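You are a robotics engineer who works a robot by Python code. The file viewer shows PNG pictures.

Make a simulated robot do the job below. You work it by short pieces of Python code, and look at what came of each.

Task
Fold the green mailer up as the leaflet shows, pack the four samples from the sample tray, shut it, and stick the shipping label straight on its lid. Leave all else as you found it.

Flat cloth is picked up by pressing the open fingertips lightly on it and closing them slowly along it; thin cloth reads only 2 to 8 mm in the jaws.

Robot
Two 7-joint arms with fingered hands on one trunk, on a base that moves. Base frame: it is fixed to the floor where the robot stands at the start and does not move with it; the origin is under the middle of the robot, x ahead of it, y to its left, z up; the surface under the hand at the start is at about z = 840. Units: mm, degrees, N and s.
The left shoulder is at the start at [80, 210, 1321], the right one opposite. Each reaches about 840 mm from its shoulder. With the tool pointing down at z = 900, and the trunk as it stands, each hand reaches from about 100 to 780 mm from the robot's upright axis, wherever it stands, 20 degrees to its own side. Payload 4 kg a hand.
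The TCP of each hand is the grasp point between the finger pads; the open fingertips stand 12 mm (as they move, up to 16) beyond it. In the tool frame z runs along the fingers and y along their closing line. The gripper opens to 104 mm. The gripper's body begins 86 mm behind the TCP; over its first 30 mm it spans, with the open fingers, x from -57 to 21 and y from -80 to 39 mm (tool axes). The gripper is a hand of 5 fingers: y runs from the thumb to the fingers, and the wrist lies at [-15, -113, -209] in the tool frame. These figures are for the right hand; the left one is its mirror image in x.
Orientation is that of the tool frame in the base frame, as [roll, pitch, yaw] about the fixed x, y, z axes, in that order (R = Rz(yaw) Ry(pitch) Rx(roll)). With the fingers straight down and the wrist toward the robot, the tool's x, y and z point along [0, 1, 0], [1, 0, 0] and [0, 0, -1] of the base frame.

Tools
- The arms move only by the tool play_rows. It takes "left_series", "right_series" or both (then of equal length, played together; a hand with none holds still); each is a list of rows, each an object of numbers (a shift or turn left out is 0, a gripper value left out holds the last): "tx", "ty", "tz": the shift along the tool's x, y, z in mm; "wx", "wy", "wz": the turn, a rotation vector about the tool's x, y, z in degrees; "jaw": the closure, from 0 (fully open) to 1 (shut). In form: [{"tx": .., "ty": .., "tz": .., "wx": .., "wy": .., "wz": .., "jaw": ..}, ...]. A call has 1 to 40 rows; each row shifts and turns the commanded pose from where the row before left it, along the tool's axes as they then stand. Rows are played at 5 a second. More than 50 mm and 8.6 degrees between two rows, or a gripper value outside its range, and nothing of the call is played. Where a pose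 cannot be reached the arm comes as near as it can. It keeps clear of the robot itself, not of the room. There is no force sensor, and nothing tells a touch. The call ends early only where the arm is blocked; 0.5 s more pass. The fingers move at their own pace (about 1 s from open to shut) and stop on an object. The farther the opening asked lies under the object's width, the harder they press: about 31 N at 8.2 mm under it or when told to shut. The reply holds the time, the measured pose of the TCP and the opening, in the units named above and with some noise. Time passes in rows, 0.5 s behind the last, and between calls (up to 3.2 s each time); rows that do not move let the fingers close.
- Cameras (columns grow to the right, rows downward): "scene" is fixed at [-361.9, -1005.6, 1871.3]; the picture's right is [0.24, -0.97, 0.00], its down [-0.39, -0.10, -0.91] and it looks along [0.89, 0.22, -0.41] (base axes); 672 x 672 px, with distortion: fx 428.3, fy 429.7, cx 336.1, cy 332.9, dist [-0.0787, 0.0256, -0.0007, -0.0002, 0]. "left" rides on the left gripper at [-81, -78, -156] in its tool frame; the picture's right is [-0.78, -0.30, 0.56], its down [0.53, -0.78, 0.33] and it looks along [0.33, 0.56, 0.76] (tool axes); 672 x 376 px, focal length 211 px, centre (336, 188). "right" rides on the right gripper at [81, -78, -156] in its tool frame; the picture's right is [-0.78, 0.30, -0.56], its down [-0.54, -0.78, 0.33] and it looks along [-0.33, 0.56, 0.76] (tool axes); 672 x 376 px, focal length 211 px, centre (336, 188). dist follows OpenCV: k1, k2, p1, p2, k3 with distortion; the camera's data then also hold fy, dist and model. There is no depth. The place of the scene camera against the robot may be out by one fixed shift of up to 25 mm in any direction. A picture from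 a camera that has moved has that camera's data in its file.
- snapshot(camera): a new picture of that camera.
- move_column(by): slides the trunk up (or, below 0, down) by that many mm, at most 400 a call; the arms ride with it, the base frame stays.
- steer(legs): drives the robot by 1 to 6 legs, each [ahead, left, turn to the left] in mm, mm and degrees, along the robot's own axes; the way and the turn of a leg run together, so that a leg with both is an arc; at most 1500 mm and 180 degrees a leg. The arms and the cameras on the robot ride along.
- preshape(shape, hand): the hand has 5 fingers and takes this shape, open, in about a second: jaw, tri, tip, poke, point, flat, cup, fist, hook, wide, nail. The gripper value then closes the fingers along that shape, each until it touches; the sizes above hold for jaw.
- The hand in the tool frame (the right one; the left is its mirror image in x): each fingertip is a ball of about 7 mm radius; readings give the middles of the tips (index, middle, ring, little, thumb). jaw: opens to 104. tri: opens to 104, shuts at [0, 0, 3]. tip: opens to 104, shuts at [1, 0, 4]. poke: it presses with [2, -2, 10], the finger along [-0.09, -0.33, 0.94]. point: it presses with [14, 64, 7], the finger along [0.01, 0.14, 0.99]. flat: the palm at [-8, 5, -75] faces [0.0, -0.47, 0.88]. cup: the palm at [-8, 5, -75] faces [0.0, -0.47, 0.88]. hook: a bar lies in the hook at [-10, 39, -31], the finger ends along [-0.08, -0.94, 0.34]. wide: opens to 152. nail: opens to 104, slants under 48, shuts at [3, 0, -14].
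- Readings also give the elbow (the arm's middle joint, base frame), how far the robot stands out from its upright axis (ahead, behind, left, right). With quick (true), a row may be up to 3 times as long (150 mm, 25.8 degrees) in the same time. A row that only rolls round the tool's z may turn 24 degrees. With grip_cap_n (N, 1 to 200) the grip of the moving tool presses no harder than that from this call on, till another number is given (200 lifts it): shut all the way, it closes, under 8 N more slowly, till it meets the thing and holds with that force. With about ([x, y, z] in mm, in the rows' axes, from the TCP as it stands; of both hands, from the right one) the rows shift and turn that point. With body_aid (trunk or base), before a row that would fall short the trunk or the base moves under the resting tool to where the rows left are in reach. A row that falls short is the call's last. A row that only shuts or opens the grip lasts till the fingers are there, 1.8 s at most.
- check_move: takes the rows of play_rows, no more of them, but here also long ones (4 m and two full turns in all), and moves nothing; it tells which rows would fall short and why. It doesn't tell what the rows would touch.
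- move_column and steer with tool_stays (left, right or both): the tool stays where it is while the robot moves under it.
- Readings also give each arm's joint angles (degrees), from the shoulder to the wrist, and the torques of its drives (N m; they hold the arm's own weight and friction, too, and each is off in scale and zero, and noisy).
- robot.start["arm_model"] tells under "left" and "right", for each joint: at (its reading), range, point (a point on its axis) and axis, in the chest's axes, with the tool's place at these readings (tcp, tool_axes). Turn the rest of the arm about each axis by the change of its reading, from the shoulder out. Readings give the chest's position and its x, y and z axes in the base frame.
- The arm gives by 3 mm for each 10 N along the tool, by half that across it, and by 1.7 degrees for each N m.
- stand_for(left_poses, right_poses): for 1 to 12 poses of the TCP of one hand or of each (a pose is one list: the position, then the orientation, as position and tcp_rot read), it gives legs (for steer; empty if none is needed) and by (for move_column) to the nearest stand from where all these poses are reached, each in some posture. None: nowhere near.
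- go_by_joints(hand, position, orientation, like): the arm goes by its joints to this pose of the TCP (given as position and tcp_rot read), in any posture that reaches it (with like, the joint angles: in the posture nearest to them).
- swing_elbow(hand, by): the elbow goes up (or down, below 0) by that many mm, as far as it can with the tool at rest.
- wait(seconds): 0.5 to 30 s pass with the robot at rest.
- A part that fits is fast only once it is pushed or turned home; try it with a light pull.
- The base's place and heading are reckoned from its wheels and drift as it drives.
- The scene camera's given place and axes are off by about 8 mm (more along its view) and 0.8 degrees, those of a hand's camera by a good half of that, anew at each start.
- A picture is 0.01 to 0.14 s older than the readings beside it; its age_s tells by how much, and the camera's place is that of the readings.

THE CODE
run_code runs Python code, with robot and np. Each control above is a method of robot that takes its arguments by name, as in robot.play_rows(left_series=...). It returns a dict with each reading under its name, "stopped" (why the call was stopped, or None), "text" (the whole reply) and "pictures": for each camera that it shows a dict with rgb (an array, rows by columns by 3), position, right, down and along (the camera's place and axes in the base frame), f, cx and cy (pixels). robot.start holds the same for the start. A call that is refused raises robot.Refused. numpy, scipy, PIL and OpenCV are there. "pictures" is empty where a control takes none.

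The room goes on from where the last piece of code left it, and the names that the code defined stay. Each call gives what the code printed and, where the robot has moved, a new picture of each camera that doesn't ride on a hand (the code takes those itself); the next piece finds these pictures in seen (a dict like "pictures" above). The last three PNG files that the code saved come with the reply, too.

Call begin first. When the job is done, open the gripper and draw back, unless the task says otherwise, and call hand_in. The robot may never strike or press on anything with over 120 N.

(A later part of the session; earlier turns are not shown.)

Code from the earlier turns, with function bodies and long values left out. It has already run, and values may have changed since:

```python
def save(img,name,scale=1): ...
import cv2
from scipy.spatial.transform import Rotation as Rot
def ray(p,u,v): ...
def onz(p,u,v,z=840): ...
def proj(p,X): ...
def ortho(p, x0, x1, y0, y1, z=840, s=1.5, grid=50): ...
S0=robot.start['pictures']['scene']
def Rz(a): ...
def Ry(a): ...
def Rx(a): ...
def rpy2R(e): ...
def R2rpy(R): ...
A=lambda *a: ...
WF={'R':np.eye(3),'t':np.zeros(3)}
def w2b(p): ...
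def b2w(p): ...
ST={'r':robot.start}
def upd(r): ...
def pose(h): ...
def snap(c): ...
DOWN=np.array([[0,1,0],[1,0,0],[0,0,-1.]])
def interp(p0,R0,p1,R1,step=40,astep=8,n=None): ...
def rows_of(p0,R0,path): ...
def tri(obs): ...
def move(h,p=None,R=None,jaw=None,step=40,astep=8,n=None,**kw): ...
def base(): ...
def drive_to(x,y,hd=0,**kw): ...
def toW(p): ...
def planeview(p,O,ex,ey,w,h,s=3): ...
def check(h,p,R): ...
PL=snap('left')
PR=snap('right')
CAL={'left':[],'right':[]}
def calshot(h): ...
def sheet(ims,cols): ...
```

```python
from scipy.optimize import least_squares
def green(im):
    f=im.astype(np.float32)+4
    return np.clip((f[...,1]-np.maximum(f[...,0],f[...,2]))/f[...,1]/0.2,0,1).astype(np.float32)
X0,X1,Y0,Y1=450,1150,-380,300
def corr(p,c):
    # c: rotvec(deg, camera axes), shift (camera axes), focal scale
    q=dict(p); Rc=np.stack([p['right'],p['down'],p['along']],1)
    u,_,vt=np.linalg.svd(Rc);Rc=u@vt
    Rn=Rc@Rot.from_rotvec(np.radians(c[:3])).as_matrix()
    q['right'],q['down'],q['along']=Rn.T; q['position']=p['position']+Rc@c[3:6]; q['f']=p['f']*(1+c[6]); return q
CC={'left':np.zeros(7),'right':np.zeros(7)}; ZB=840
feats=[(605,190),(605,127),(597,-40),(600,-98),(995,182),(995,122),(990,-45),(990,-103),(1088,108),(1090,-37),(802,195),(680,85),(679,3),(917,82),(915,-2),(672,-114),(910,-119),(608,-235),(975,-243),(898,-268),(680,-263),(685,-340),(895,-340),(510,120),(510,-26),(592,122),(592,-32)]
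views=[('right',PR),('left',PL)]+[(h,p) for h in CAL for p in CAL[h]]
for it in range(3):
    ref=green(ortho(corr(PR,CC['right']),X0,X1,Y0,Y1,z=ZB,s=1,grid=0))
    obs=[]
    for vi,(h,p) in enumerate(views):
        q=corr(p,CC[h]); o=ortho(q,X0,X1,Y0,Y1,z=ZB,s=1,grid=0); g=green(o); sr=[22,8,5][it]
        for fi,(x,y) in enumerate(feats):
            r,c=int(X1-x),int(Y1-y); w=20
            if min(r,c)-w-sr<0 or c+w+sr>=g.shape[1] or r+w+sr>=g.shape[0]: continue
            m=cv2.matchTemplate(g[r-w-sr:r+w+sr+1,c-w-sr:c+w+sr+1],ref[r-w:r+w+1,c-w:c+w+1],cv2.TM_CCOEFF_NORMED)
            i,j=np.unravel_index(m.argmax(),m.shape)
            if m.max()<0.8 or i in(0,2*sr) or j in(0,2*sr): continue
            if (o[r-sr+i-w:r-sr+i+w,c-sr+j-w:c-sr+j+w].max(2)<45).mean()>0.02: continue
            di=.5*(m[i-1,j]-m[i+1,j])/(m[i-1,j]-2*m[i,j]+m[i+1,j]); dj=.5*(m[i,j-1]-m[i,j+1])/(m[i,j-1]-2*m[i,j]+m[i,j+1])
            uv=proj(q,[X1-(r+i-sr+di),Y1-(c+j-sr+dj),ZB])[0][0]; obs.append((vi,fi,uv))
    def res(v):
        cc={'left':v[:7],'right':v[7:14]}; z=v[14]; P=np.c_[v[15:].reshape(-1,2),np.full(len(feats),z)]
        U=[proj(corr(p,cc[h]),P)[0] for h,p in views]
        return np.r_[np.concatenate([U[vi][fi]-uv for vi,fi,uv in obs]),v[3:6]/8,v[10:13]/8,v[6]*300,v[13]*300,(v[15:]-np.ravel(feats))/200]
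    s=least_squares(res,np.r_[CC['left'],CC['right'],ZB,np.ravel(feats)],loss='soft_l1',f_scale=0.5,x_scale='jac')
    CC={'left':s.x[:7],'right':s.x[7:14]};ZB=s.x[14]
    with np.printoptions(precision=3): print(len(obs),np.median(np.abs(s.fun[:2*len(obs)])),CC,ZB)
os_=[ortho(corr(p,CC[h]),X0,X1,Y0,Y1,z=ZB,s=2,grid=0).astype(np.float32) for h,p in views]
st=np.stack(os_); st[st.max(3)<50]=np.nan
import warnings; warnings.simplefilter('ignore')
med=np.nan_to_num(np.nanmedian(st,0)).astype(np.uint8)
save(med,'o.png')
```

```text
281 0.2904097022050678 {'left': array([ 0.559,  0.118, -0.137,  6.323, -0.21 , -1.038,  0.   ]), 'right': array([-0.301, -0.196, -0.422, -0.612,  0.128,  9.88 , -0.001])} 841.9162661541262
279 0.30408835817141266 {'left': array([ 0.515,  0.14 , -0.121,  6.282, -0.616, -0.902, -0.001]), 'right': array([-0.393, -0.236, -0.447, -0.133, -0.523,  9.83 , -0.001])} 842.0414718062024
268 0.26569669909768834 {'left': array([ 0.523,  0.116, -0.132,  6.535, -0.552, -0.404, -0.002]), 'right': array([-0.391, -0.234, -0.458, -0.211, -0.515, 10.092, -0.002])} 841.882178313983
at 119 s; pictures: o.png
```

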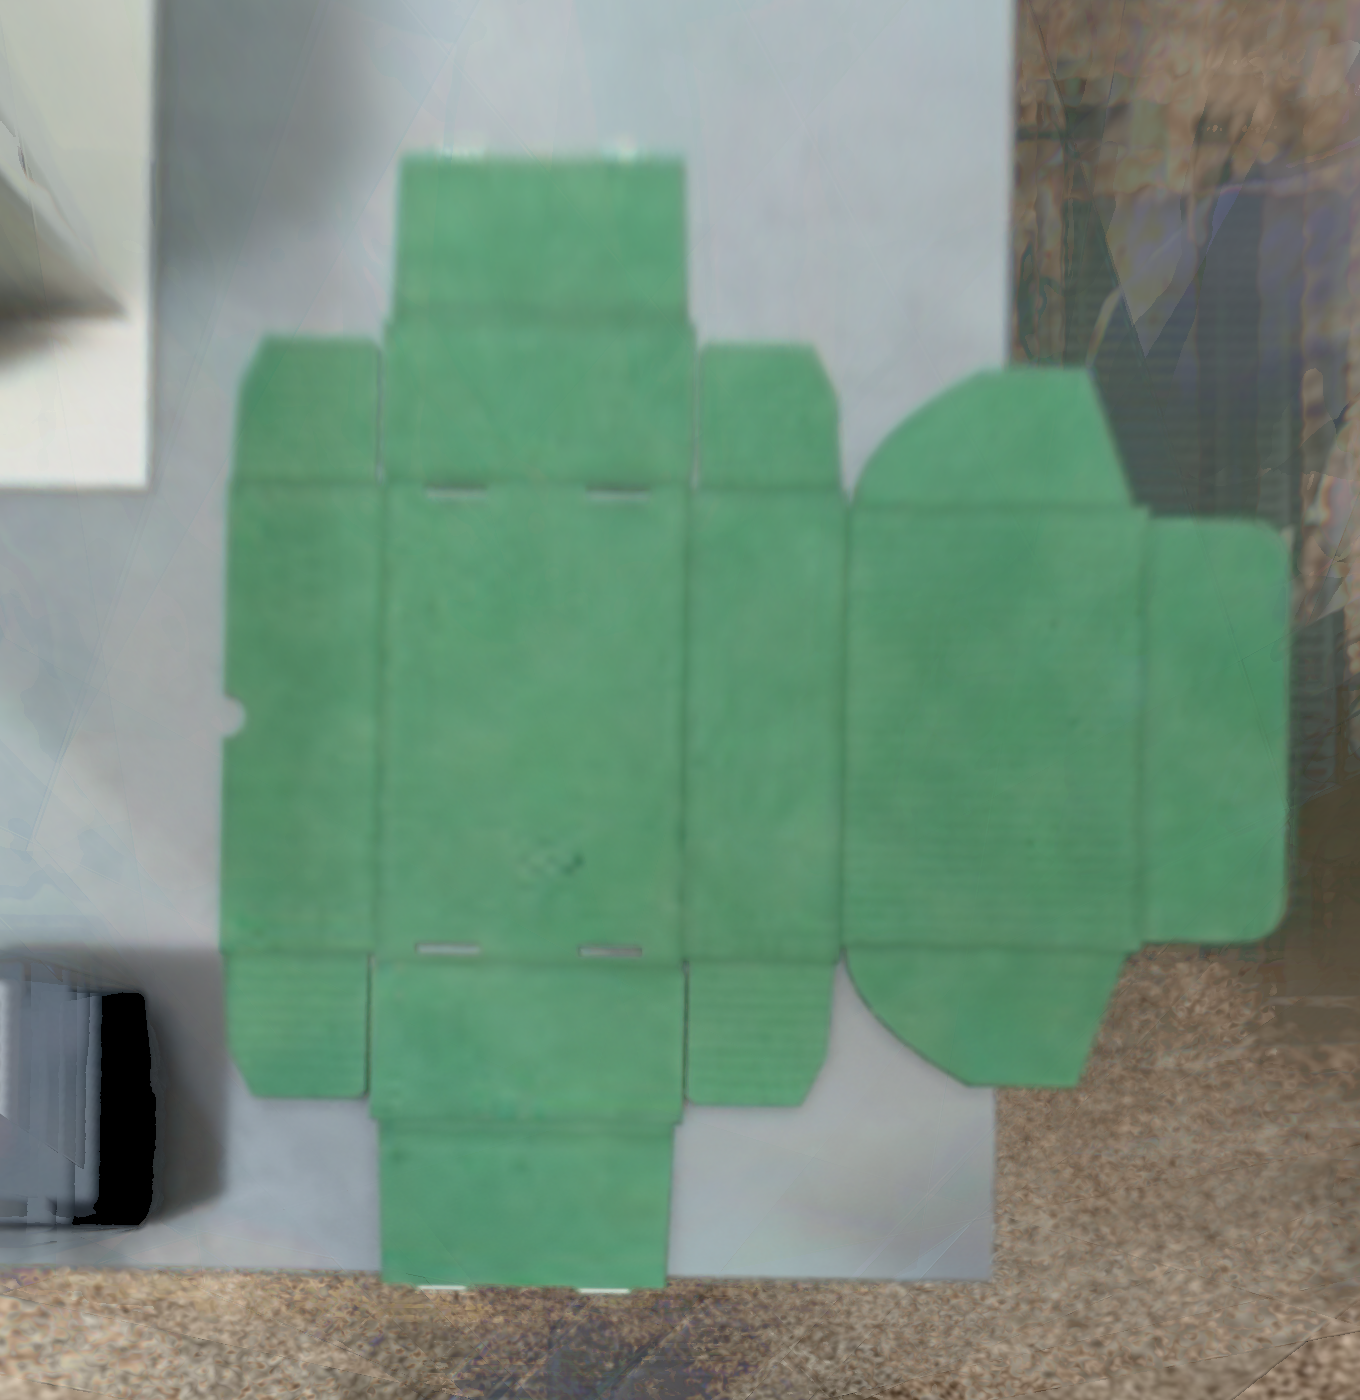

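```python
_snap=snap
def snap(c):
    p=_snap(c)
    return corr(p,CC[c]) if c in CC else p
def js(): 
    r=ST['r']; print('L',r['left_joint angles'],b2w(r['left_elbow']),'R',r['right_joint angles'],b2w(r['right_elbow']),'chest z',r['chest position'][2])
js()
r=upd(robot.swing_elbow(hand='right',by=-200)); r=upd(robot.swing_elbow(hand='left',by=-200)); js()
move('right',A(640,-70,1040),DOWN); move('left',A(560,170,1000),Rx(-25)@DOWN); js()
ims=[]
for sh in ['jaw','point','poke','flat','nail','hook','tip','tri']:
    r=upd(robot.preshape(shape=sh,hand='right')); print(sh,r['right_fingertips'],r['right_grip_width'])
    p=snap('left'); c,R=pose('right')
    ims.append(planeview(p,c+A(-170,0,200),A(1,0,0),A(0,0,-1),300,250,1.5))
    cv2.putText(ims[-1],sh,(5,20),0,0.7,(255,0,0),2)
save(sheet(ims,3),'o.png'); save(p['rgb'],'l.png',2)
```

```text
L [-41.8, 77.3, 81.4, 132.3, -48.1, -100.7, -79.3] [ 414.8  -23.6 1249.9] R [97.4, 97.2, -89.4, 131.2, 72.4, -55.5, 40.9] [ 141.8 -522.1 1354.5] chest z 1317.7
L [-35.6, 55.9, 68.8, 132.1, -32.8, -115.1, -61.7] [ 398.3   26.6 1140.2] R [90.2, 58.5, -69.1, 131.2, 58.8, -91.6, 24.2] [ 184.2 -482.9 1153. ] chest z 1317.2
L [-48.6, 56.7, 106.0, 117.2, -10.1, -99.6, -58.1] [ 367.8  -18.7 1158.6] R [23.8, 59.2, -77.8, 99.7, 26.7, -89.5, 63.0] [ 429.9 -358.2 1162.8] chest z 1317.9
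jaw [[6.8, 57.5, 3.8], [-11.1, 55.1, 5.4], [-26.9, 55.2, 2.7], [-43.6, 54.5, -17.8], [0.1, -58.0, 2.0]] 101.1
point [[14.2, 64.7, -1.0], [-10.0, -7.9, -52.2], [-24.3, -11.9, -57.4], [-37.0, -11.1, -60.9], [18.8, 33.5, -27.0]] 0.1
poke [[2.2, 5.4, 5.5], [-9.6, -3.5, -41.9], [-24.7, -7.0, -51.6], [-38.4, -8.8, -56.9], [12.1, -0.4, -37.2]] 0.1
flat [[10.5, 94.1, -19.5], [-11.4, 104.1, -16.2], [-35.5, 92.2, -18.6], [-55.7, 67.9, -29.1], [42.2, 54.9, -45.8]] 0.1
nail [[0.9, 59.0, 2.3], [-9.5, -3.6, -42.2], [-25.2, -8.1, -48.9], [-37.1, -8.9, -55.8], [7.7, -53.3, 4.0]] 99.8
hook [[7.3, 35.3, -15.1], [-10.6, 40.4, -8.9], [-29.1, 34.9, -12.8], [-46.5, 23.8, -28.5], [47.5, 48.4, -41.8]] 40.1
tip [[0.1, 58.2, 2.0], [-9.8, -1.4, -43.4], [-24.8, -7.0, -52.7], [-36.8, -7.5, -58.2], [4.4, -56.1, 2.8]] 94.2
tri [[8.9, 57.3, 3.2], [-9.2, 51.5, 4.0], [-25.4, -7.3, -54.9], [-35.4, -7.6, -62.4], [0.3, -59.8, 1.8]] 97.8
at 136 s; pictures: scene, o.png, l.png
```

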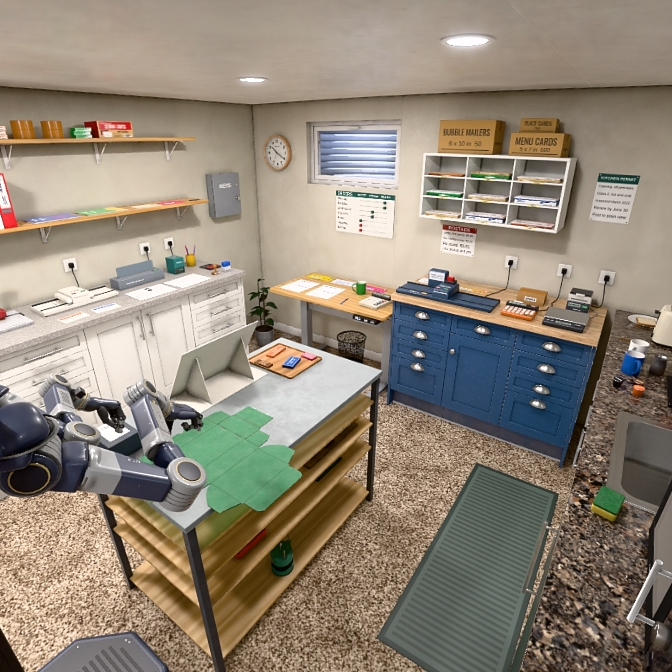

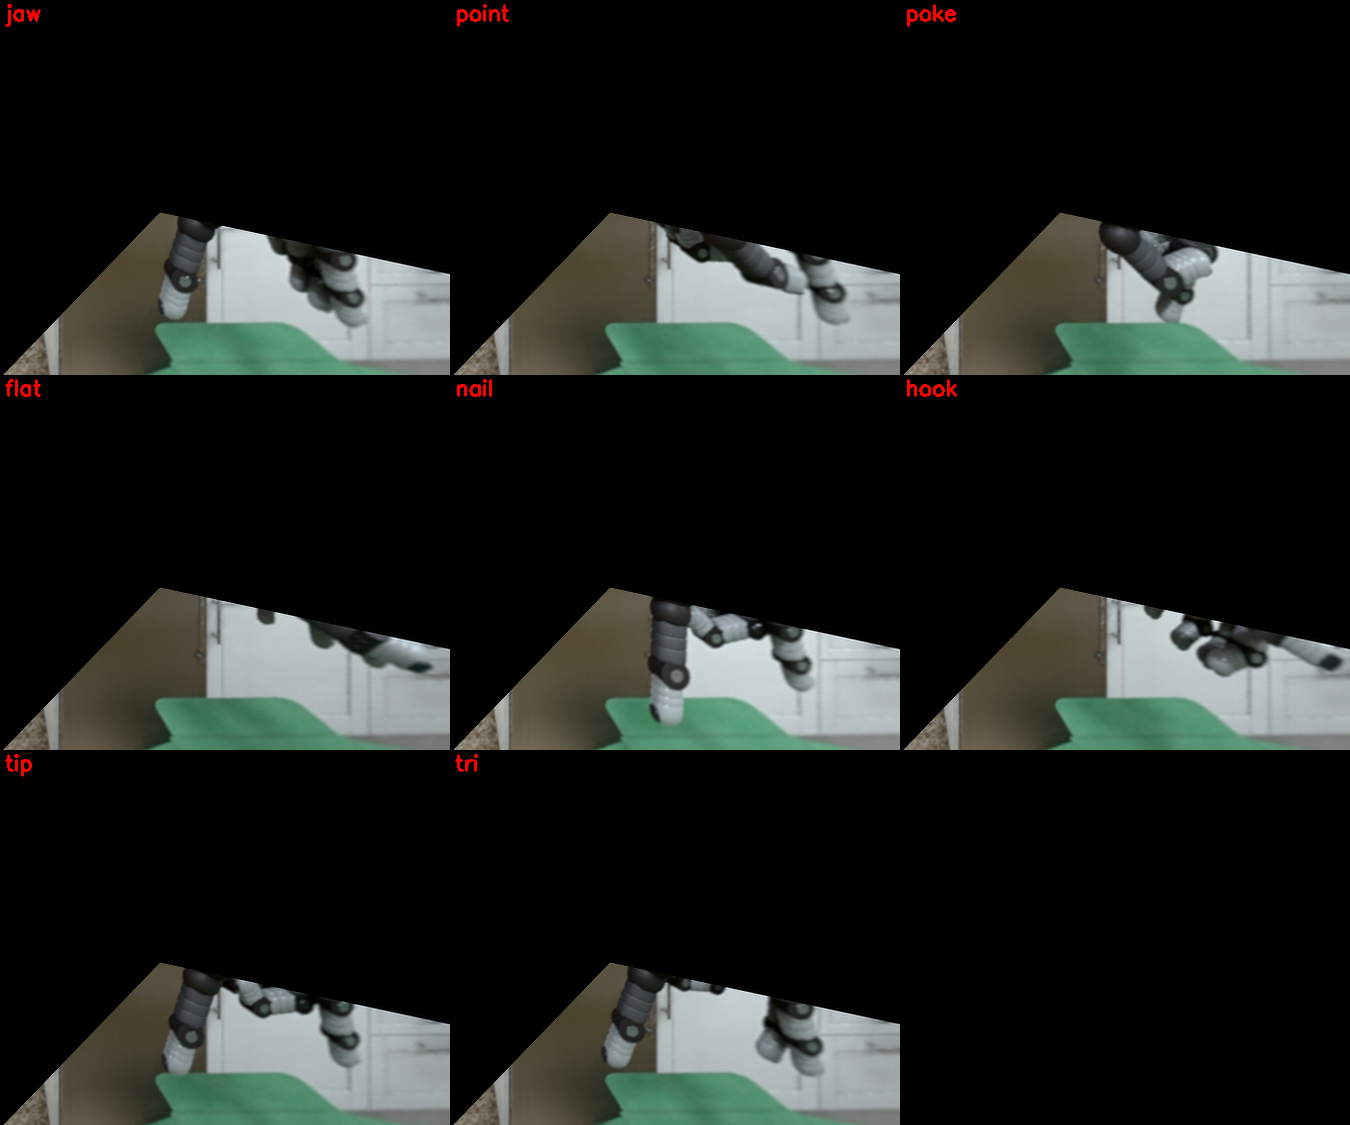

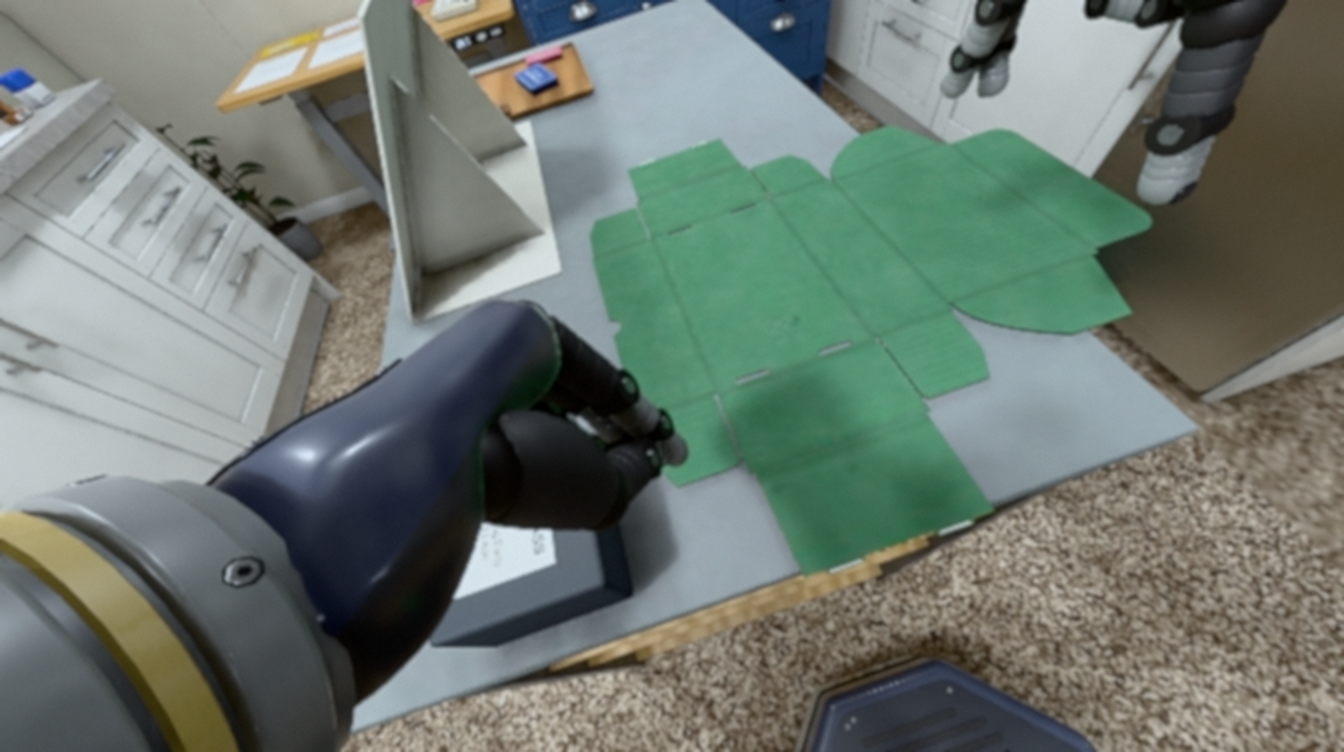

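```python
upd(robot.move_column(by=110))
def goj(h,p,R,like=None):
    kw={} if like is None else {'like':[float(x) for x in like]}
    r=upd(robot.go_by_joints(hand=h,position=[float(x) for x in w2b(p)],orientation=[float(x) for x in R2rpy(WF['R']@R)],**kw)); return r
move('left',A(600,230,1060),DOWN)
r=upd(robot.swing_elbow(hand='left',by=-100));js()
goj('left',A(600,230,1060),DOWN,[10,22,0,110,7,-90,-6]); js()
move('right',A(700,-110,960),DOWN); r=upd(robot.swing_elbow(hand='right',by=-100)); js()
move('left',A(700,300,1020),Rx(-45)@DOWN); js()
ims=[]
for sh in ['jaw','point','poke','flat','nail','hook','tip','tri','fist']:
    r=upd(robot.preshape(shape=sh,hand='right')); r=upd(robot.wait(seconds=0.7)); print(sh,r['right_fingertips'],r['right_grip_width'])
    p=snap('left'); c,R=pose('right')
    ims.append(planeview(p,c+A(-170,0,220),A(1,0,0),A(0,0,-1),300,250,1.5))
    cv2.putText(ims[-1],sh,(5,20),0,0.7,(255,0,0),2)
    for a in range(-150,130,50):
        for b in range(-200,30,50): cv2.drawMarker(ims[-1],(int((a+170)*1.5),int((b+220)*1.5)),(255,0,0),0,8 if (a or b) else 20)
save(sheet(ims,3),'o.png'); save(p['rgb'],'l.png',2)
```

```text
L [-50.9, 17.3, 74.4, 108.5, -0.8, -79.1, -26.7] [ 250.3  108.  1139.7] R [23.8, 59.0, -77.8, 99.6, 26.6, -89.5, 63.0] [ 430.4 -354.5 1271.1] chest z 1428.6
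L [-5.1, 6.6, 19.1, 108.4, 6.0, -78.6, -12.9] [ 226.   180.4 1126. ] R [23.8, 59.1, -77.8, 99.6, 26.7, -89.5, 63.0] [ 430.4 -354.5 1271.1] chest z 1428.3
L [-5.1, 6.6, 19.0, 108.4, 6.0, -78.7, -12.9] [ 226.7  181.9 1127.6] R [1.1, 23.8, -26.7, 70.0, -5.7, -57.9, 27.5] [ 312.2 -244.9 1145.4] chest z 1428.9
L [24.1, 37.2, 27.4, 48.4, 40.0, -83.0, -35.7] [ 370.2  243.5 1175.8] R [1.2, 23.8, -26.8, 70.0, -5.7, -57.9, 27.6] [ 310.1 -244.6 1143.7] chest z 1427.7
jaw [[6.0, 59.1, 3.0], [-11.0, 59.3, 4.5], [-28.4, 58.3, -0.1], [-42.9, 56.6, -20.3], [0.3, -59.8, 1.8]] 101.8
point [[13.5, 63.2, 0.3], [-10.5, -7.0, -57.2], [-24.7, -9.6, -61.9], [-37.3, -11.0, -67.5], [17.5, 30.7, -26.1]] 96.1
poke [[2.0, 1.2, 3.1], [-9.0, -4.4, -46.8], [-25.0, -7.1, -55.0], [-36.6, -8.6, -62.6], [6.2, -2.7, -42.0]] 0.0
flat [[11.7, 96.8, -25.2], [-11.7, 106.0, -20.0], [-33.9, 97.9, -24.4], [-54.6, 76.5, -36.2], [40.7, 55.6, -47.2]] 96.2
nail [[0.6, 58.6, 1.5], [-9.1, -3.6, -46.8], [-25.0, -6.7, -55.0], [-36.4, -8.9, -61.7], [-0.7, -59.3, 0.9]] 104.0
hook [[7.8, 32.6, -15.3], [-10.5, 36.8, -11.5], [-27.9, 31.1, -16.2], [-45.5, 22.0, -30.8], [49.3, 49.4, -40.8]] 40.1
tip [[0.1, 57.9, 2.3], [-9.0, -4.5, -46.6], [-25.4, -7.5, -56.2], [-37.0, -7.4, -62.0], [0.7, -58.2, 1.8]] 98.9
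tri [[8.1, 56.6, 3.6], [-8.8, 58.8, 4.3], [-25.4, -7.5, -56.2], [-37.0, -7.4, -62.0], [-0.6, -58.7, 1.9]] 98.5
fist [[6.5, -5.4, -58.0], [-10.7, -7.0, -58.3], [-24.8, -8.7, -63.0], [-36.7, -10.4, -67.1], [20.3, 17.8, -19.1]] 96.3
at 167 s; pictures: scene, o.png, l.png
```

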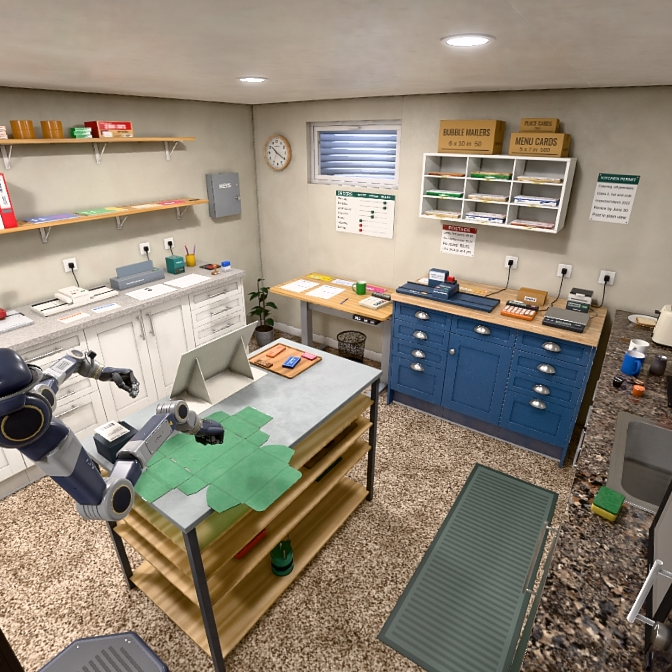

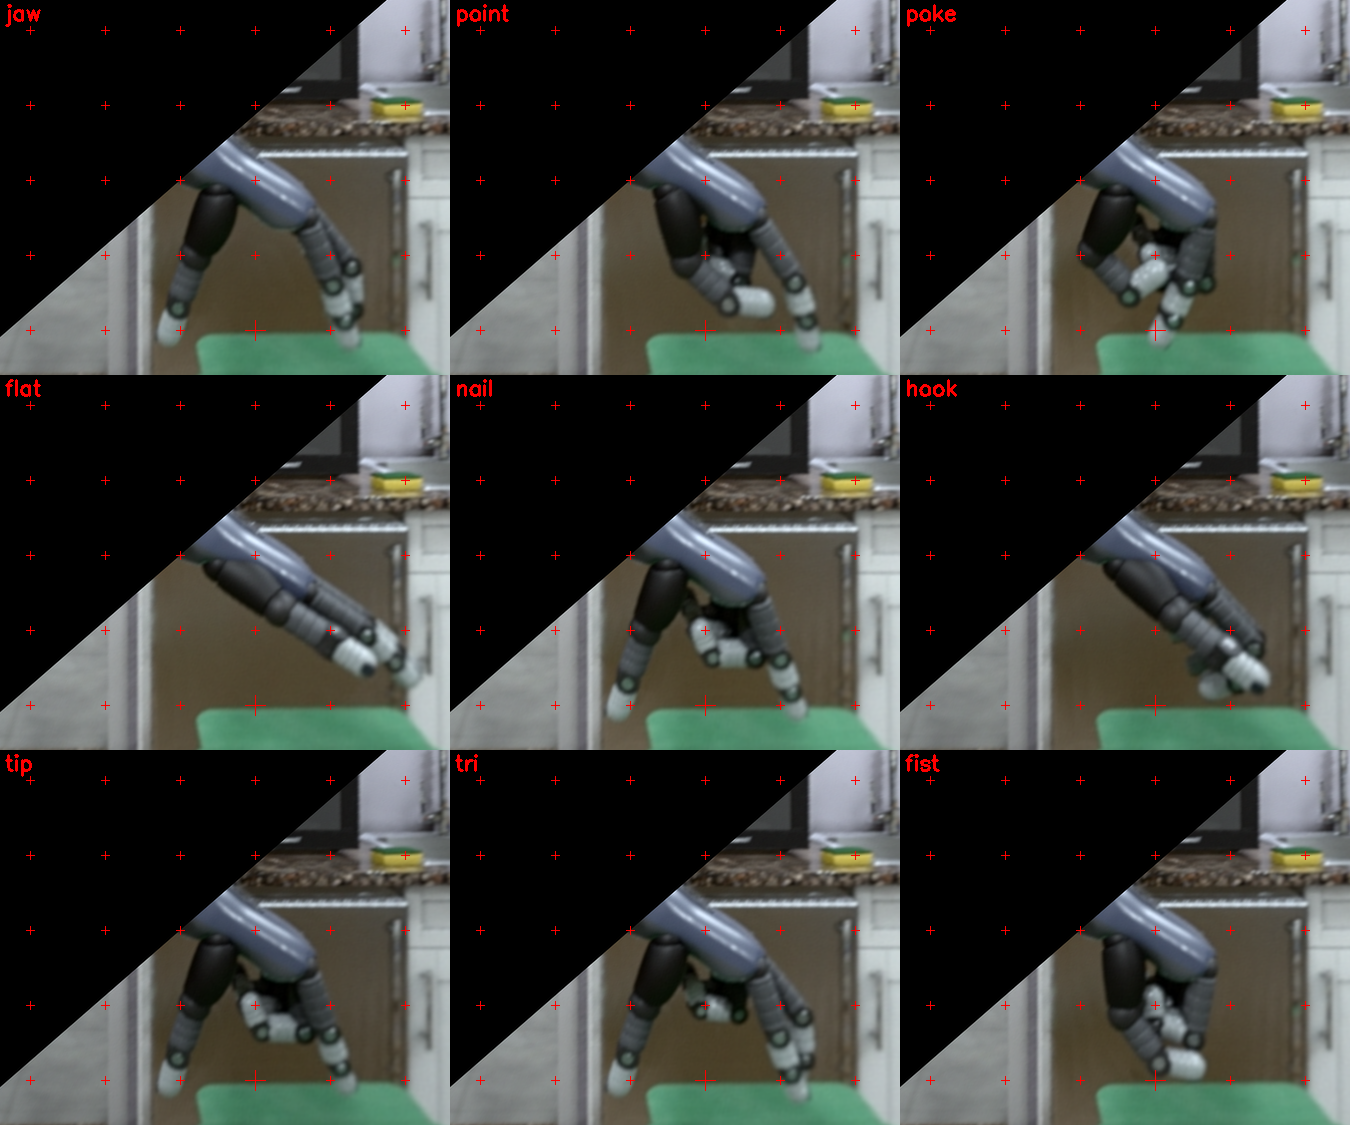

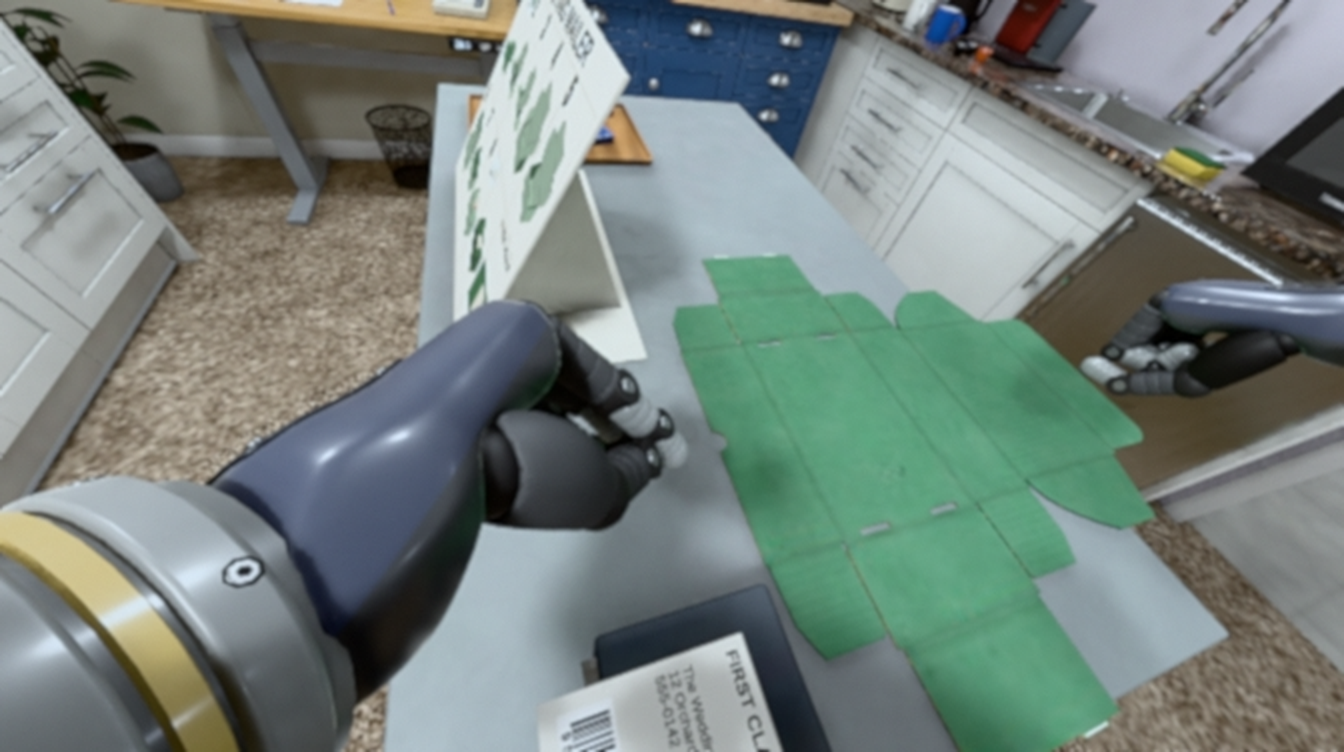

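```python
AM=robot.start['arm_model']
def fk(h,q):
    m=AM[h]; R=np.eye(3); t=np.zeros(3); pts=[];axs=[]
    for i in range(7):
        a=np.array(m['axis'][i]);a/=np.linalg.norm(a); p=np.array(m['point'][i])
        pts.append(R@p+t); axs.append(R@a)
        Ri=cv2.Rodrigues(a*np.radians(q[i]-m['at'][i]))[0]
        t=R@(p-Ri@p)+t; R=R@Ri
    return R@np.array(m['tcp'])+t, R@np.array(m['tool_axes']).T, np.array(pts), np.array(axs)
def ik(h,p,R,stand,q0=None,iters=80):
    # stand: x,y,heading,chest z
    Rc=Rz(stand[2]); pc=Rc.T@(np.array(p)-A(stand[0],stand[1],stand[3])); Rt=Rc.T@R
    rg=np.array(AM[h]['range']); q=np.array(q0 if q0 is not None else [0,20,0,90,0,-60,0],float)
    mid=rg.mean(1); half=(rg[:,1]-rg[:,0])/2
    for it in range(iters):
        x,Rq,pts,axs=fk(h,q)
        e=np.r_[(pc-x)/300,cv2.Rodrigues(Rt@Rq.T)[0].ravel()]
        J=np.r_[np.cross(axs,x-pts).T/300,axs.T]
        Jp=J.T@np.linalg.inv(J@J.T+1e-3*np.eye(6))
        dq=np.degrees(Jp@e)
        if it<iters-15: dq+=(np.eye(7)-Jp@J)@(-20*((q-mid)/half)**3)
        dq*=min(1,15/max(1e-9,np.abs(dq).max())); q=np.clip(q+dq,rg[:,0],rg[:,1])
    return q,np.linalg.norm(e)*300,np.minimum(q-rg[:,0],rg[:,1]-q).min(),Rc@pts[3]+A(stand[0],stand[1],stand[3])
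def stand():
    b=base(); return A(b[0],b[1],b[2],ST['r']['chest position'][2])
# blank model, box frame: X to the back (lid), Y to the left
HL,HW=118,76.5
def panels(ang={}):
    g=lambda k: ang.get(k,0)
    out={}
    def T(R,t): return (R,np.array(t,float))
    def child(par,org,d,a):
        # org: point on crease (parent's plane), d: outward dir (2d); child frame: x outward, y along crease
        R0=np.array([[d[0],-d[1],0],[d[1],d[0],0],[0,0,1.]])
        return (par[0]@R0@Ry(-a),par[0]@A(org[0],org[1],0)+par[1])
    F={'base':T(np.eye(3),(0,0,0))}; S={}
    rect=lambda l,w:[(0,-w),(l,-w),(l,w),(0,w)]
    S['base']=[(-HW,-HL),(HW,-HL),(HW,HL),(-HW,HL)]
    F['front']=child(F['base'],(-HW,0),(-1,0),g('front'));S['front']=rect(76.5,117)
    F['back']=child(F['base'],(HW,0),(1,0),g('back'));S['back']=rect(79,117)
    F['lid']=child(F['back'],(79,0),(1,0),g('lid'));S['lid']=rect(148.5,110)
    F['tuck']=child(F['lid'],(148.5,0),(1,0),g('tuck'));S['tuck']=[(0,-105.5),(60,-105.5),(72,-94),(72,94),(60,105.5),(0,105.5)]
    for s,n in((1,'L'),(-1,'R')):
        F['side'+n]=child(F['base'],(0,s*HL),(0,s),g('side'+n));S['side'+n]=rect(79.5,77.5)
        r=g('roll'+n)
        F['strip'+n]=child(F['side'+n],(79.5,0),(1,0),r/2);S['strip'+n]=rect(5.5,73.5)
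        F['roll'+n]=child(F['strip'+n],(5.5,0),(1,0),r/2);S['roll'+n]=[(0,-73.5),(78,-70.5),(78,70.5),(0,73.5)]
        ear=[(0,3),(72,3),(72,60),(48,71),(0,74)]
        F['earB'+n]=child(F['back'],(0,s*117),(0,s),g('earB'+n));S['earB'+n]=[(a,-s*b) for a,b in ear]
        F['earF'+n]=child(F['front'],(0,-s*117),(0,-s),g('earF'+n));S['earF'+n]=[(a,s*b) for a,b in ear]
        F['dust'+n]=child(F['lid'],(0,s*110),(0,s),g('dust'+n));S['dust'+n]=[(a,-s*b) for a,b in[(0,3),(20,9),(38,22),(55,42),(69,66),(69,120),(0,142)]]
    return F,S
BOX=dict(x=789,y=34,yaw=-91.2,z=841.2); ANG={}
def Bw(p,box=None):
    b=box or BOX; return np.array(p,float)@Rz(b['yaw']).T+A(b['x'],b['y'],b['z'])
def Bi(p,box=None):
    b=box or BOX; return (np.array(p,float)-A(b['x'],b['y'],b['z']))@Rz(b['yaw'])
def polys(ang=None,box=None):
    F,S=panels(ANG if ang is None else ang)
    return {k:Bw(np.c_[np.array(S[k]),np.zeros(len(S[k]))]@F[k][0].T+F[k][1],box) for k in F}
def overlay(p,ang=None,box=None,s=2,only=None,pts=None):
    im=cv2.resize(p['rgb'],None,fx=s,fy=s,interpolation=cv2.INTER_CUBIC)
    for k,P in polys(ang,box).items():
        if only and k not in only: continue
        for a,b in zip(P,np.roll(P,-1,0)):
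            L=a+np.linspace(0,1,max(2,int(np.linalg.norm(b-a)/4)))[:,None]*(b-a); uv,d=proj(p,L)
            for (u,v),dd in zip(uv,d):
                if dd>10 and abs(u)<3000 and abs(v)<3000: cv2.circle(im,(int((u+.5)*s),int((v+.5)*s)),1,(255,0,0),-1)
    if pts is not None:
        for u,v in proj(p,pts)[0]: cv2.drawMarker(im,(int((u+.5)*s),int((v+.5)*s)),(255,255,0),0,12,2)
    return im
PL=snap('left'); save(overlay(PL),'l.png')
for h in('left','right'):
    q=ST['r'][h+'_joint angles']; x,R,_,_=fk(h,q); s=stand(); print(Rz(s[2])@x+A(s[0],s[1],s[3]),pose(h)[0])
# feasibility of the back-wall fold
FT={'right':A(-11.7,106,-20),'left':A(11.7,106,-20)}
for st_ in [(225,-130,0,1320),(225,-130,0,1250),(225,-200,10,1280)]:
  print(st_)
  for yaw in(50,70,90):
    R=Rz(yaw)@Ry(-15)@DOWN; o=[]
    for a,r_ in[(-5,280),(30,280),(60,200),(90,65),(120,65)]:
        tip=Bw([HW+r_*np.cos(np.radians(a)),-50,r_*np.sin(np.radians(a))])
        q,e,m,el=ik('right',tip-R@FT['right'],R,st_); o.append((round(e),round(m)))
    print(' R',yaw,o)
  for yaw in(-30,-60,-90):
    R=Rz(yaw)@Ry(-5)@DOWN; q,e,m,el=ik('left',Bw([45,-20,7])-R@FT['left'],R,st_); print(' L',yaw,round(e),round(m),el)
```

```text
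[ 694.6  297.7 1023.2] [ 700.5  297.8 1020.6]
[ 694.  -109.9  964.4] [ 700.6 -108.3  962.3]
(225, -130, 0, 1320)
 R 50 [(0, 41), (0, 26), (0, 40), (0, 60), (0, 64)]
 R 70 [(0, 34), (0, 26), (0, 35), (0, 53), (0, 58)]
 R 90 [(136, 0), (0, 21), (0, 32), (0, 43), (0, 45)]
 L -30 0 59 [ 267.2   76.6 1021.6]
 L -60 0 42 [ 358.8  135.4 1030.3]
 L -90 0 23 [ 487.2  179.8 1105.5]
(225, -130, 0, 1250)
 R 50 [(0, 33), (0, 20), (0, 31), (0, 48), (0, 52)]
 R 70 [(0, 29), (0, 26), (0, 37), (0, 47), (0, 51)]
 R 90 [(0, 19), (0, 19), (0, 30), (0, 40), (0, 43)]
 L -30 0 47 [274.7  76.9 950.8]
 L -60 0 34 [360.3 152.8 964.5]
 L -90 0 29 [ 471.9  218.7 1044.7]
(225, -200, 10, 1280)
 R 50 [(0, 41), (0, 26), (0, 29), (0, 51), (0, 56)]
 R 70 [(0, 27), (0, 16), (0, 31), (0, 53), (0, 58)]
 R 90 [(0, 26), (0, 23), (0, 34), (0, 45), (0, 49)]
 L -30 0 50 [278.5  30.3 980.1]
 L -60 0 41 [ 356.9  144.5 1022.6]
 L -90 75 0 [ 515.2  121.3 1148.9]
at 167 s; pictures: l.png
```

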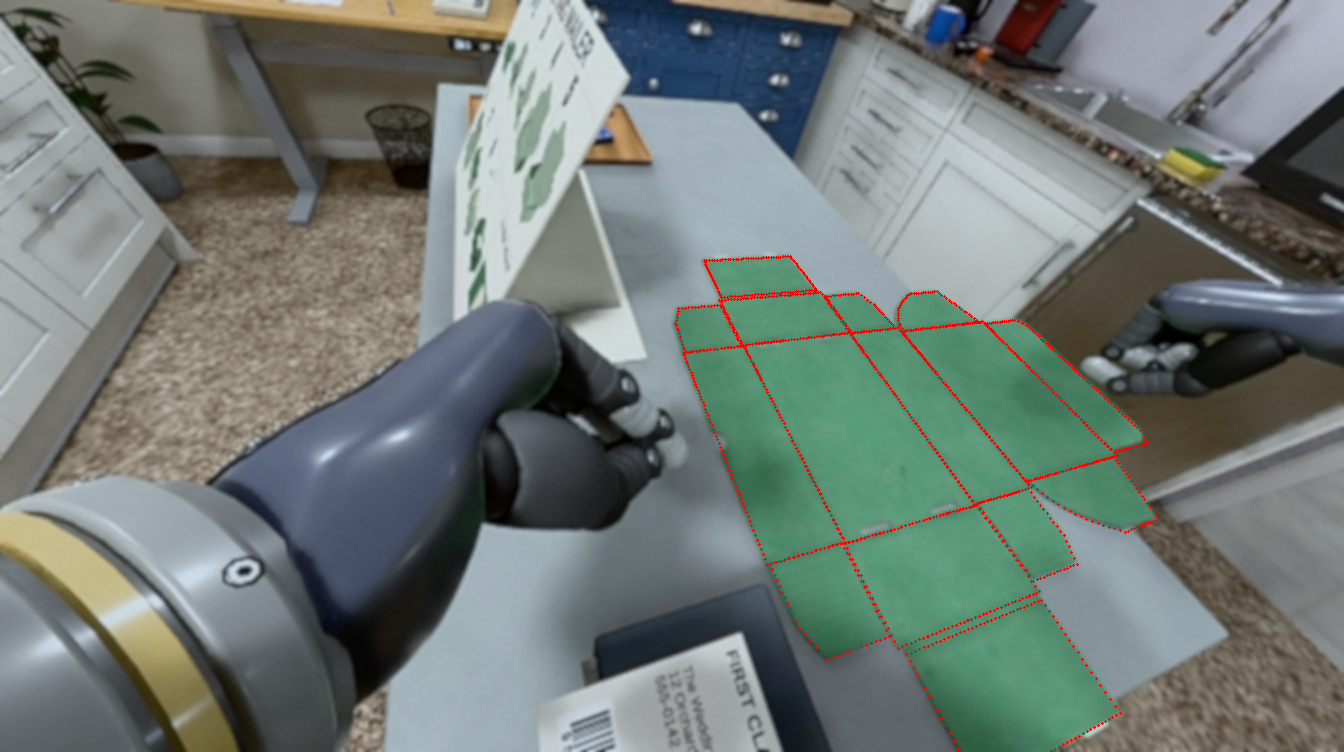

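```python
move('left',A(560,230,1130),DOWN); move('right',A(560,-220,1100),DOWN)
for h in('left','right'): upd(robot.preshape(shape='flat',hand=h))
drive_to(215,-150,0)
CMD={}
def sync(h=None):
    for k in([h] if h else['left','right']): CMD[k]=pose(k)
def tips(h):
    p,R=pose(h); return np.array(ST['r'][h+'_fingertips'])@R.T+p
def play(L=None,R=None,quiet=False,**kw):
    # L,R: lists of (p,R[,jaw]) from the tracked commanded pose
    n=max(len(L or[]),len(R or[])); ser={}
    for h,P in(('left',L),('right',R)):
        if P:
            P=list(P)+[P[-1]]*(n-len(P)); ser[h]=(P,rows_of(*CMD[h],P))
    for i in range(0,n,40):
        r=upd(robot.play_rows(**{h+'_series':v[1][i:i+40] for h,v in ser.items()},**kw))
        for h,v in ser.items(): w=v[0][min(n,i+40)-1]; CMD[h]=(np.array(w[0],float),w[1])
        if r['stopped']: print(r['text'][:600]); [sync(h) for h in ser]; break
    if not quiet:
        for h in ser: print(' ',h,'err',dev(h))
    return r
def dev(h):
    p,R=pose(h); return p-CMD[h][0],np.degrees(Rot.from_matrix(R@CMD[h][1].T).as_rotvec())
def seg(h,ways,step=35,astep=7.5,pt=None,start=None):
    # ways: list of (p,R[,jaw]); p is the place of tool point pt (default TCP)
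    pt=np.zeros(3) if pt is None else np.array(pt,float)
    p0,R0=start or CMD[h]; p0=p0+R0@pt; out=[]
    for w in ways:
        p=p0 if w[0] is None else np.array(w[0],float); R=R0 if w[1] is None else w[1]
        n=len(interp(p0,R0,p,R,step,astep)); n=max(n,int(np.ceil(np.linalg.norm((p-R@pt)-(p0-R0@pt))/40)))
        out+=[(a-b@pt,b,w[2] if len(w)>2 else None) for a,b in interp(p0,R0,p,R,n=n)]; p0,R0=p,R
    return out
def go(h,ways,step=35,astep=7.5,pt=None,**kw):
    return play(**{h[0].upper():seg(h,ways,step,astep,pt)},**kw)
def fix(h,n=1):
    # in free air: make the measured pose the commanded one
    for i in range(n):
        t=CMD[h]; upd(robot.wait(seconds=0.5)); sync(h); play(**{h[0].upper():seg(h,[t])},quiet=True)
    print(' ',h,'fixed',dev(h))
upd(robot.move_column(by=-130)); sync(); js()
PL=snap('left'); save(overlay(PL),'l.png')
RLh=Rz(-65)@Ry(-5)@DOWN
go('left',[(Bw([35,-10,60]),RLh)],pt=FT['left']); fix('left'); js()
print(Bi(tips('left')))
PR=snap('right'); save(overlay(PR),'r.png')
```

```text
left off by [0.1 2.9 1.3] 0.4 deg
right off by [-1.4 -1.3 -2.5] 0.5 deg
base [ 220.3 -151.8   -0.2]
L [4.4, 8.8, 11.9, 122.1, 7.7, -94.8, -12.5] [ 326.    54.2 1004.3] R [16.9, 2.7, -17.0, 119.8, 1.4, -84.9, -0.5] [ 292.7 -366.3 1002.1] chest z 1300.4
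  left err (array([ 3.3,  1.1, -1.1]), array([-0.1, -0. ,  0.1]))
  left fixed (array([-2.4,  0.2,  0.7]), array([-0. , -0. , -0.5]))
L [15.1, 26.3, 10.9, 69.8, 37.4, -94.6, -86.8] [ 412.1   83.7 1023.1] R [16.9, 2.6, -17.0, 119.9, 1.4, -84.8, -0.5] [ 292.7 -366.3 1002.1] chest z 1300.7
[[ 34.7 -39.7  60.7]
 [ 35.7 -13.1  60.3]
 [ 17.4   1.9  63.4]
 [-12.8  11.2  73.3]
 [ 12.  -82.8  83.1]]
at 180 s; pictures: scene, l.png, r.png
```

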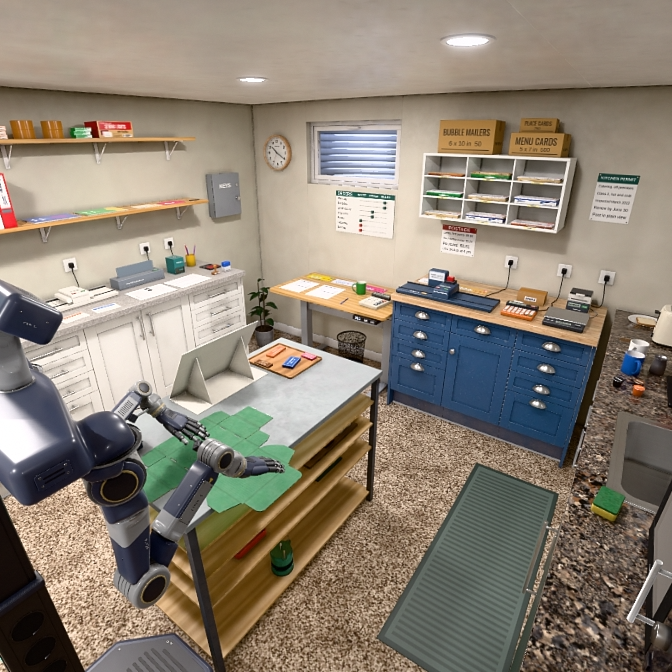

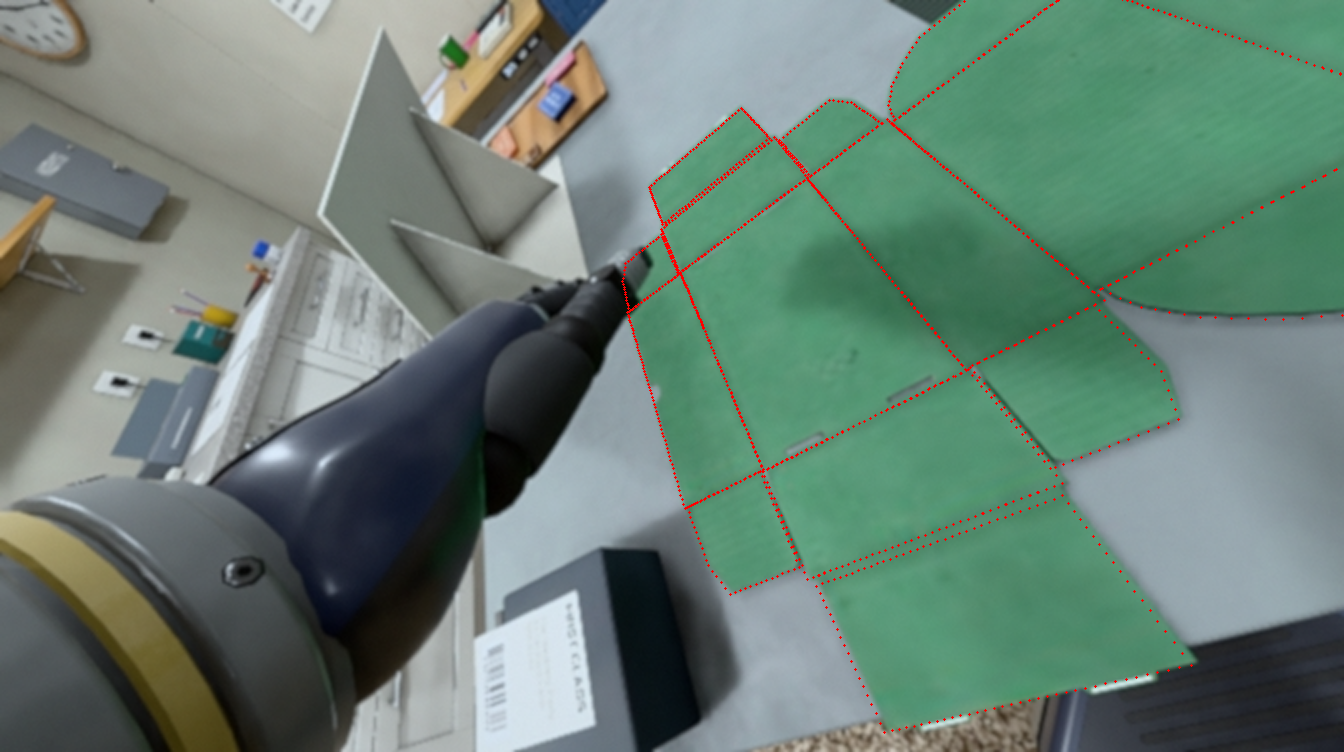

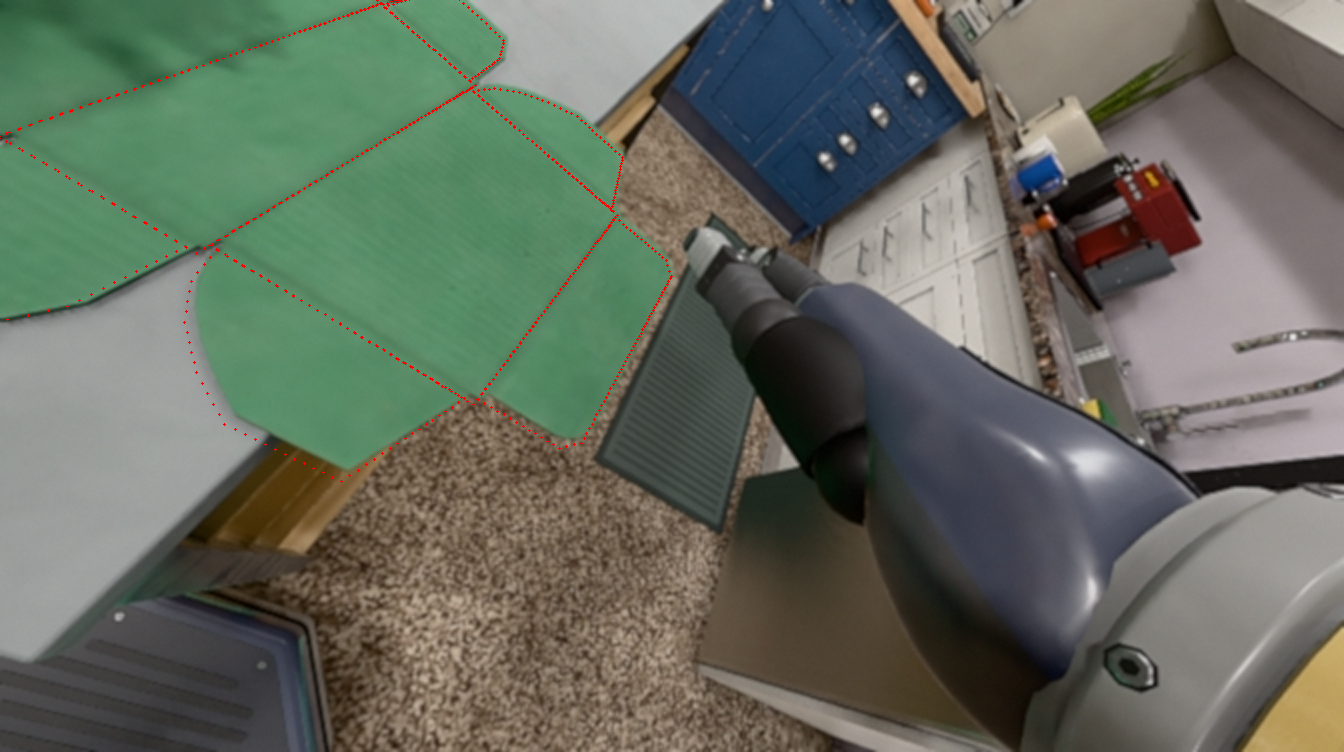

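```python
for i in range(3):
    upd(robot.wait(seconds=0.5)); print(dev('left'),ST['r']['left_joint torques'])
for z in [15,10,7,4,1]:
    r=go('left',[(Bw([40,-5,z]),RLh)],pt=FT['left'],step=15,quiet=True); r=upd(robot.wait(seconds=0.5))
    print(z,dev('left'),Bi(tips('left'))[:3,2],np.array(r['left_fingertips'])[:3].ravel(),r['left_joint torques'])
PL=snap('left'); save(overlay(PL),'l.png')
```

```text
(array([-2.3,  0.2,  0.6]), array([-0. ,  0.1, -0.5])) [-0.18, 11.24, -0.05, 4.95, 0.91, 0.06, 0.15]
(array([-2.2,  0.3,  0.6]), array([-0. ,  0.1, -0.5])) [-0.18, 10.94, -0.04, 5.0, 0.92, 0.07, 0.15]
(array([-2.2,  0.3,  0.6]), array([-0. ,  0.1, -0.5])) [-0.18, 10.83, 0.03, 4.94, 0.92, 0.07, 0.14]
15 (array([-1.8, -0.3, -0.1]), array([-0. ,  0.1, -0.5])) [14.9 14.5 17.6] [-11.9  94.  -21.1  11.6 106.3 -19.6  33.1  96.7 -23.6] [0.0, 11.02, 0.07, 5.24, 0.91, -0.07, 0.14]
10 (array([-2. , -0.8,  1.4]), array([-0. ,  0.1, -0.5])) [11.4 11.  14.1] [-11.9  94.  -21.1  11.6 106.3 -19.6  33.1  96.7 -23.6] [-0.2, 10.91, 0.02, 5.08, 0.92, -0.01, 0.15]
7 (array([-1.2, -0.5,  1.6]), array([-0.1,  0. , -0.5])) [ 8.6  8.1 11.4] [-11.2  94.1 -20.9  10.5 106.4 -19.3  33.1  96.7 -23.6] [-0.25, 10.47, -0.05, 4.93, 0.84, -0.08, 0.13]
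4 (array([-1.1, -1.6,  2.3]), array([-0.5, -0.3, -0.4])) [ 9.6  8.6 10.1] [-13.1  95.5 -23.3  10.7 107.4 -21.1  33.1  96.7 -23.6] [-0.56, 9.44, -0.34, 4.56, 0.47, 0.03, 0.16]
1 (array([-0.9, -1. ,  3. ]), array([-0.9, -0.4, -0.3])) [8.  6.4 8.4] [-13.1  95.5 -23.3   9.8 107.5 -20.5  33.1  96.7 -23.6] [-0.8, 9.23, -0.59, 3.72, 0.14, 0.02, 0.12]
at 188 s; pictures: scene, l.png
```

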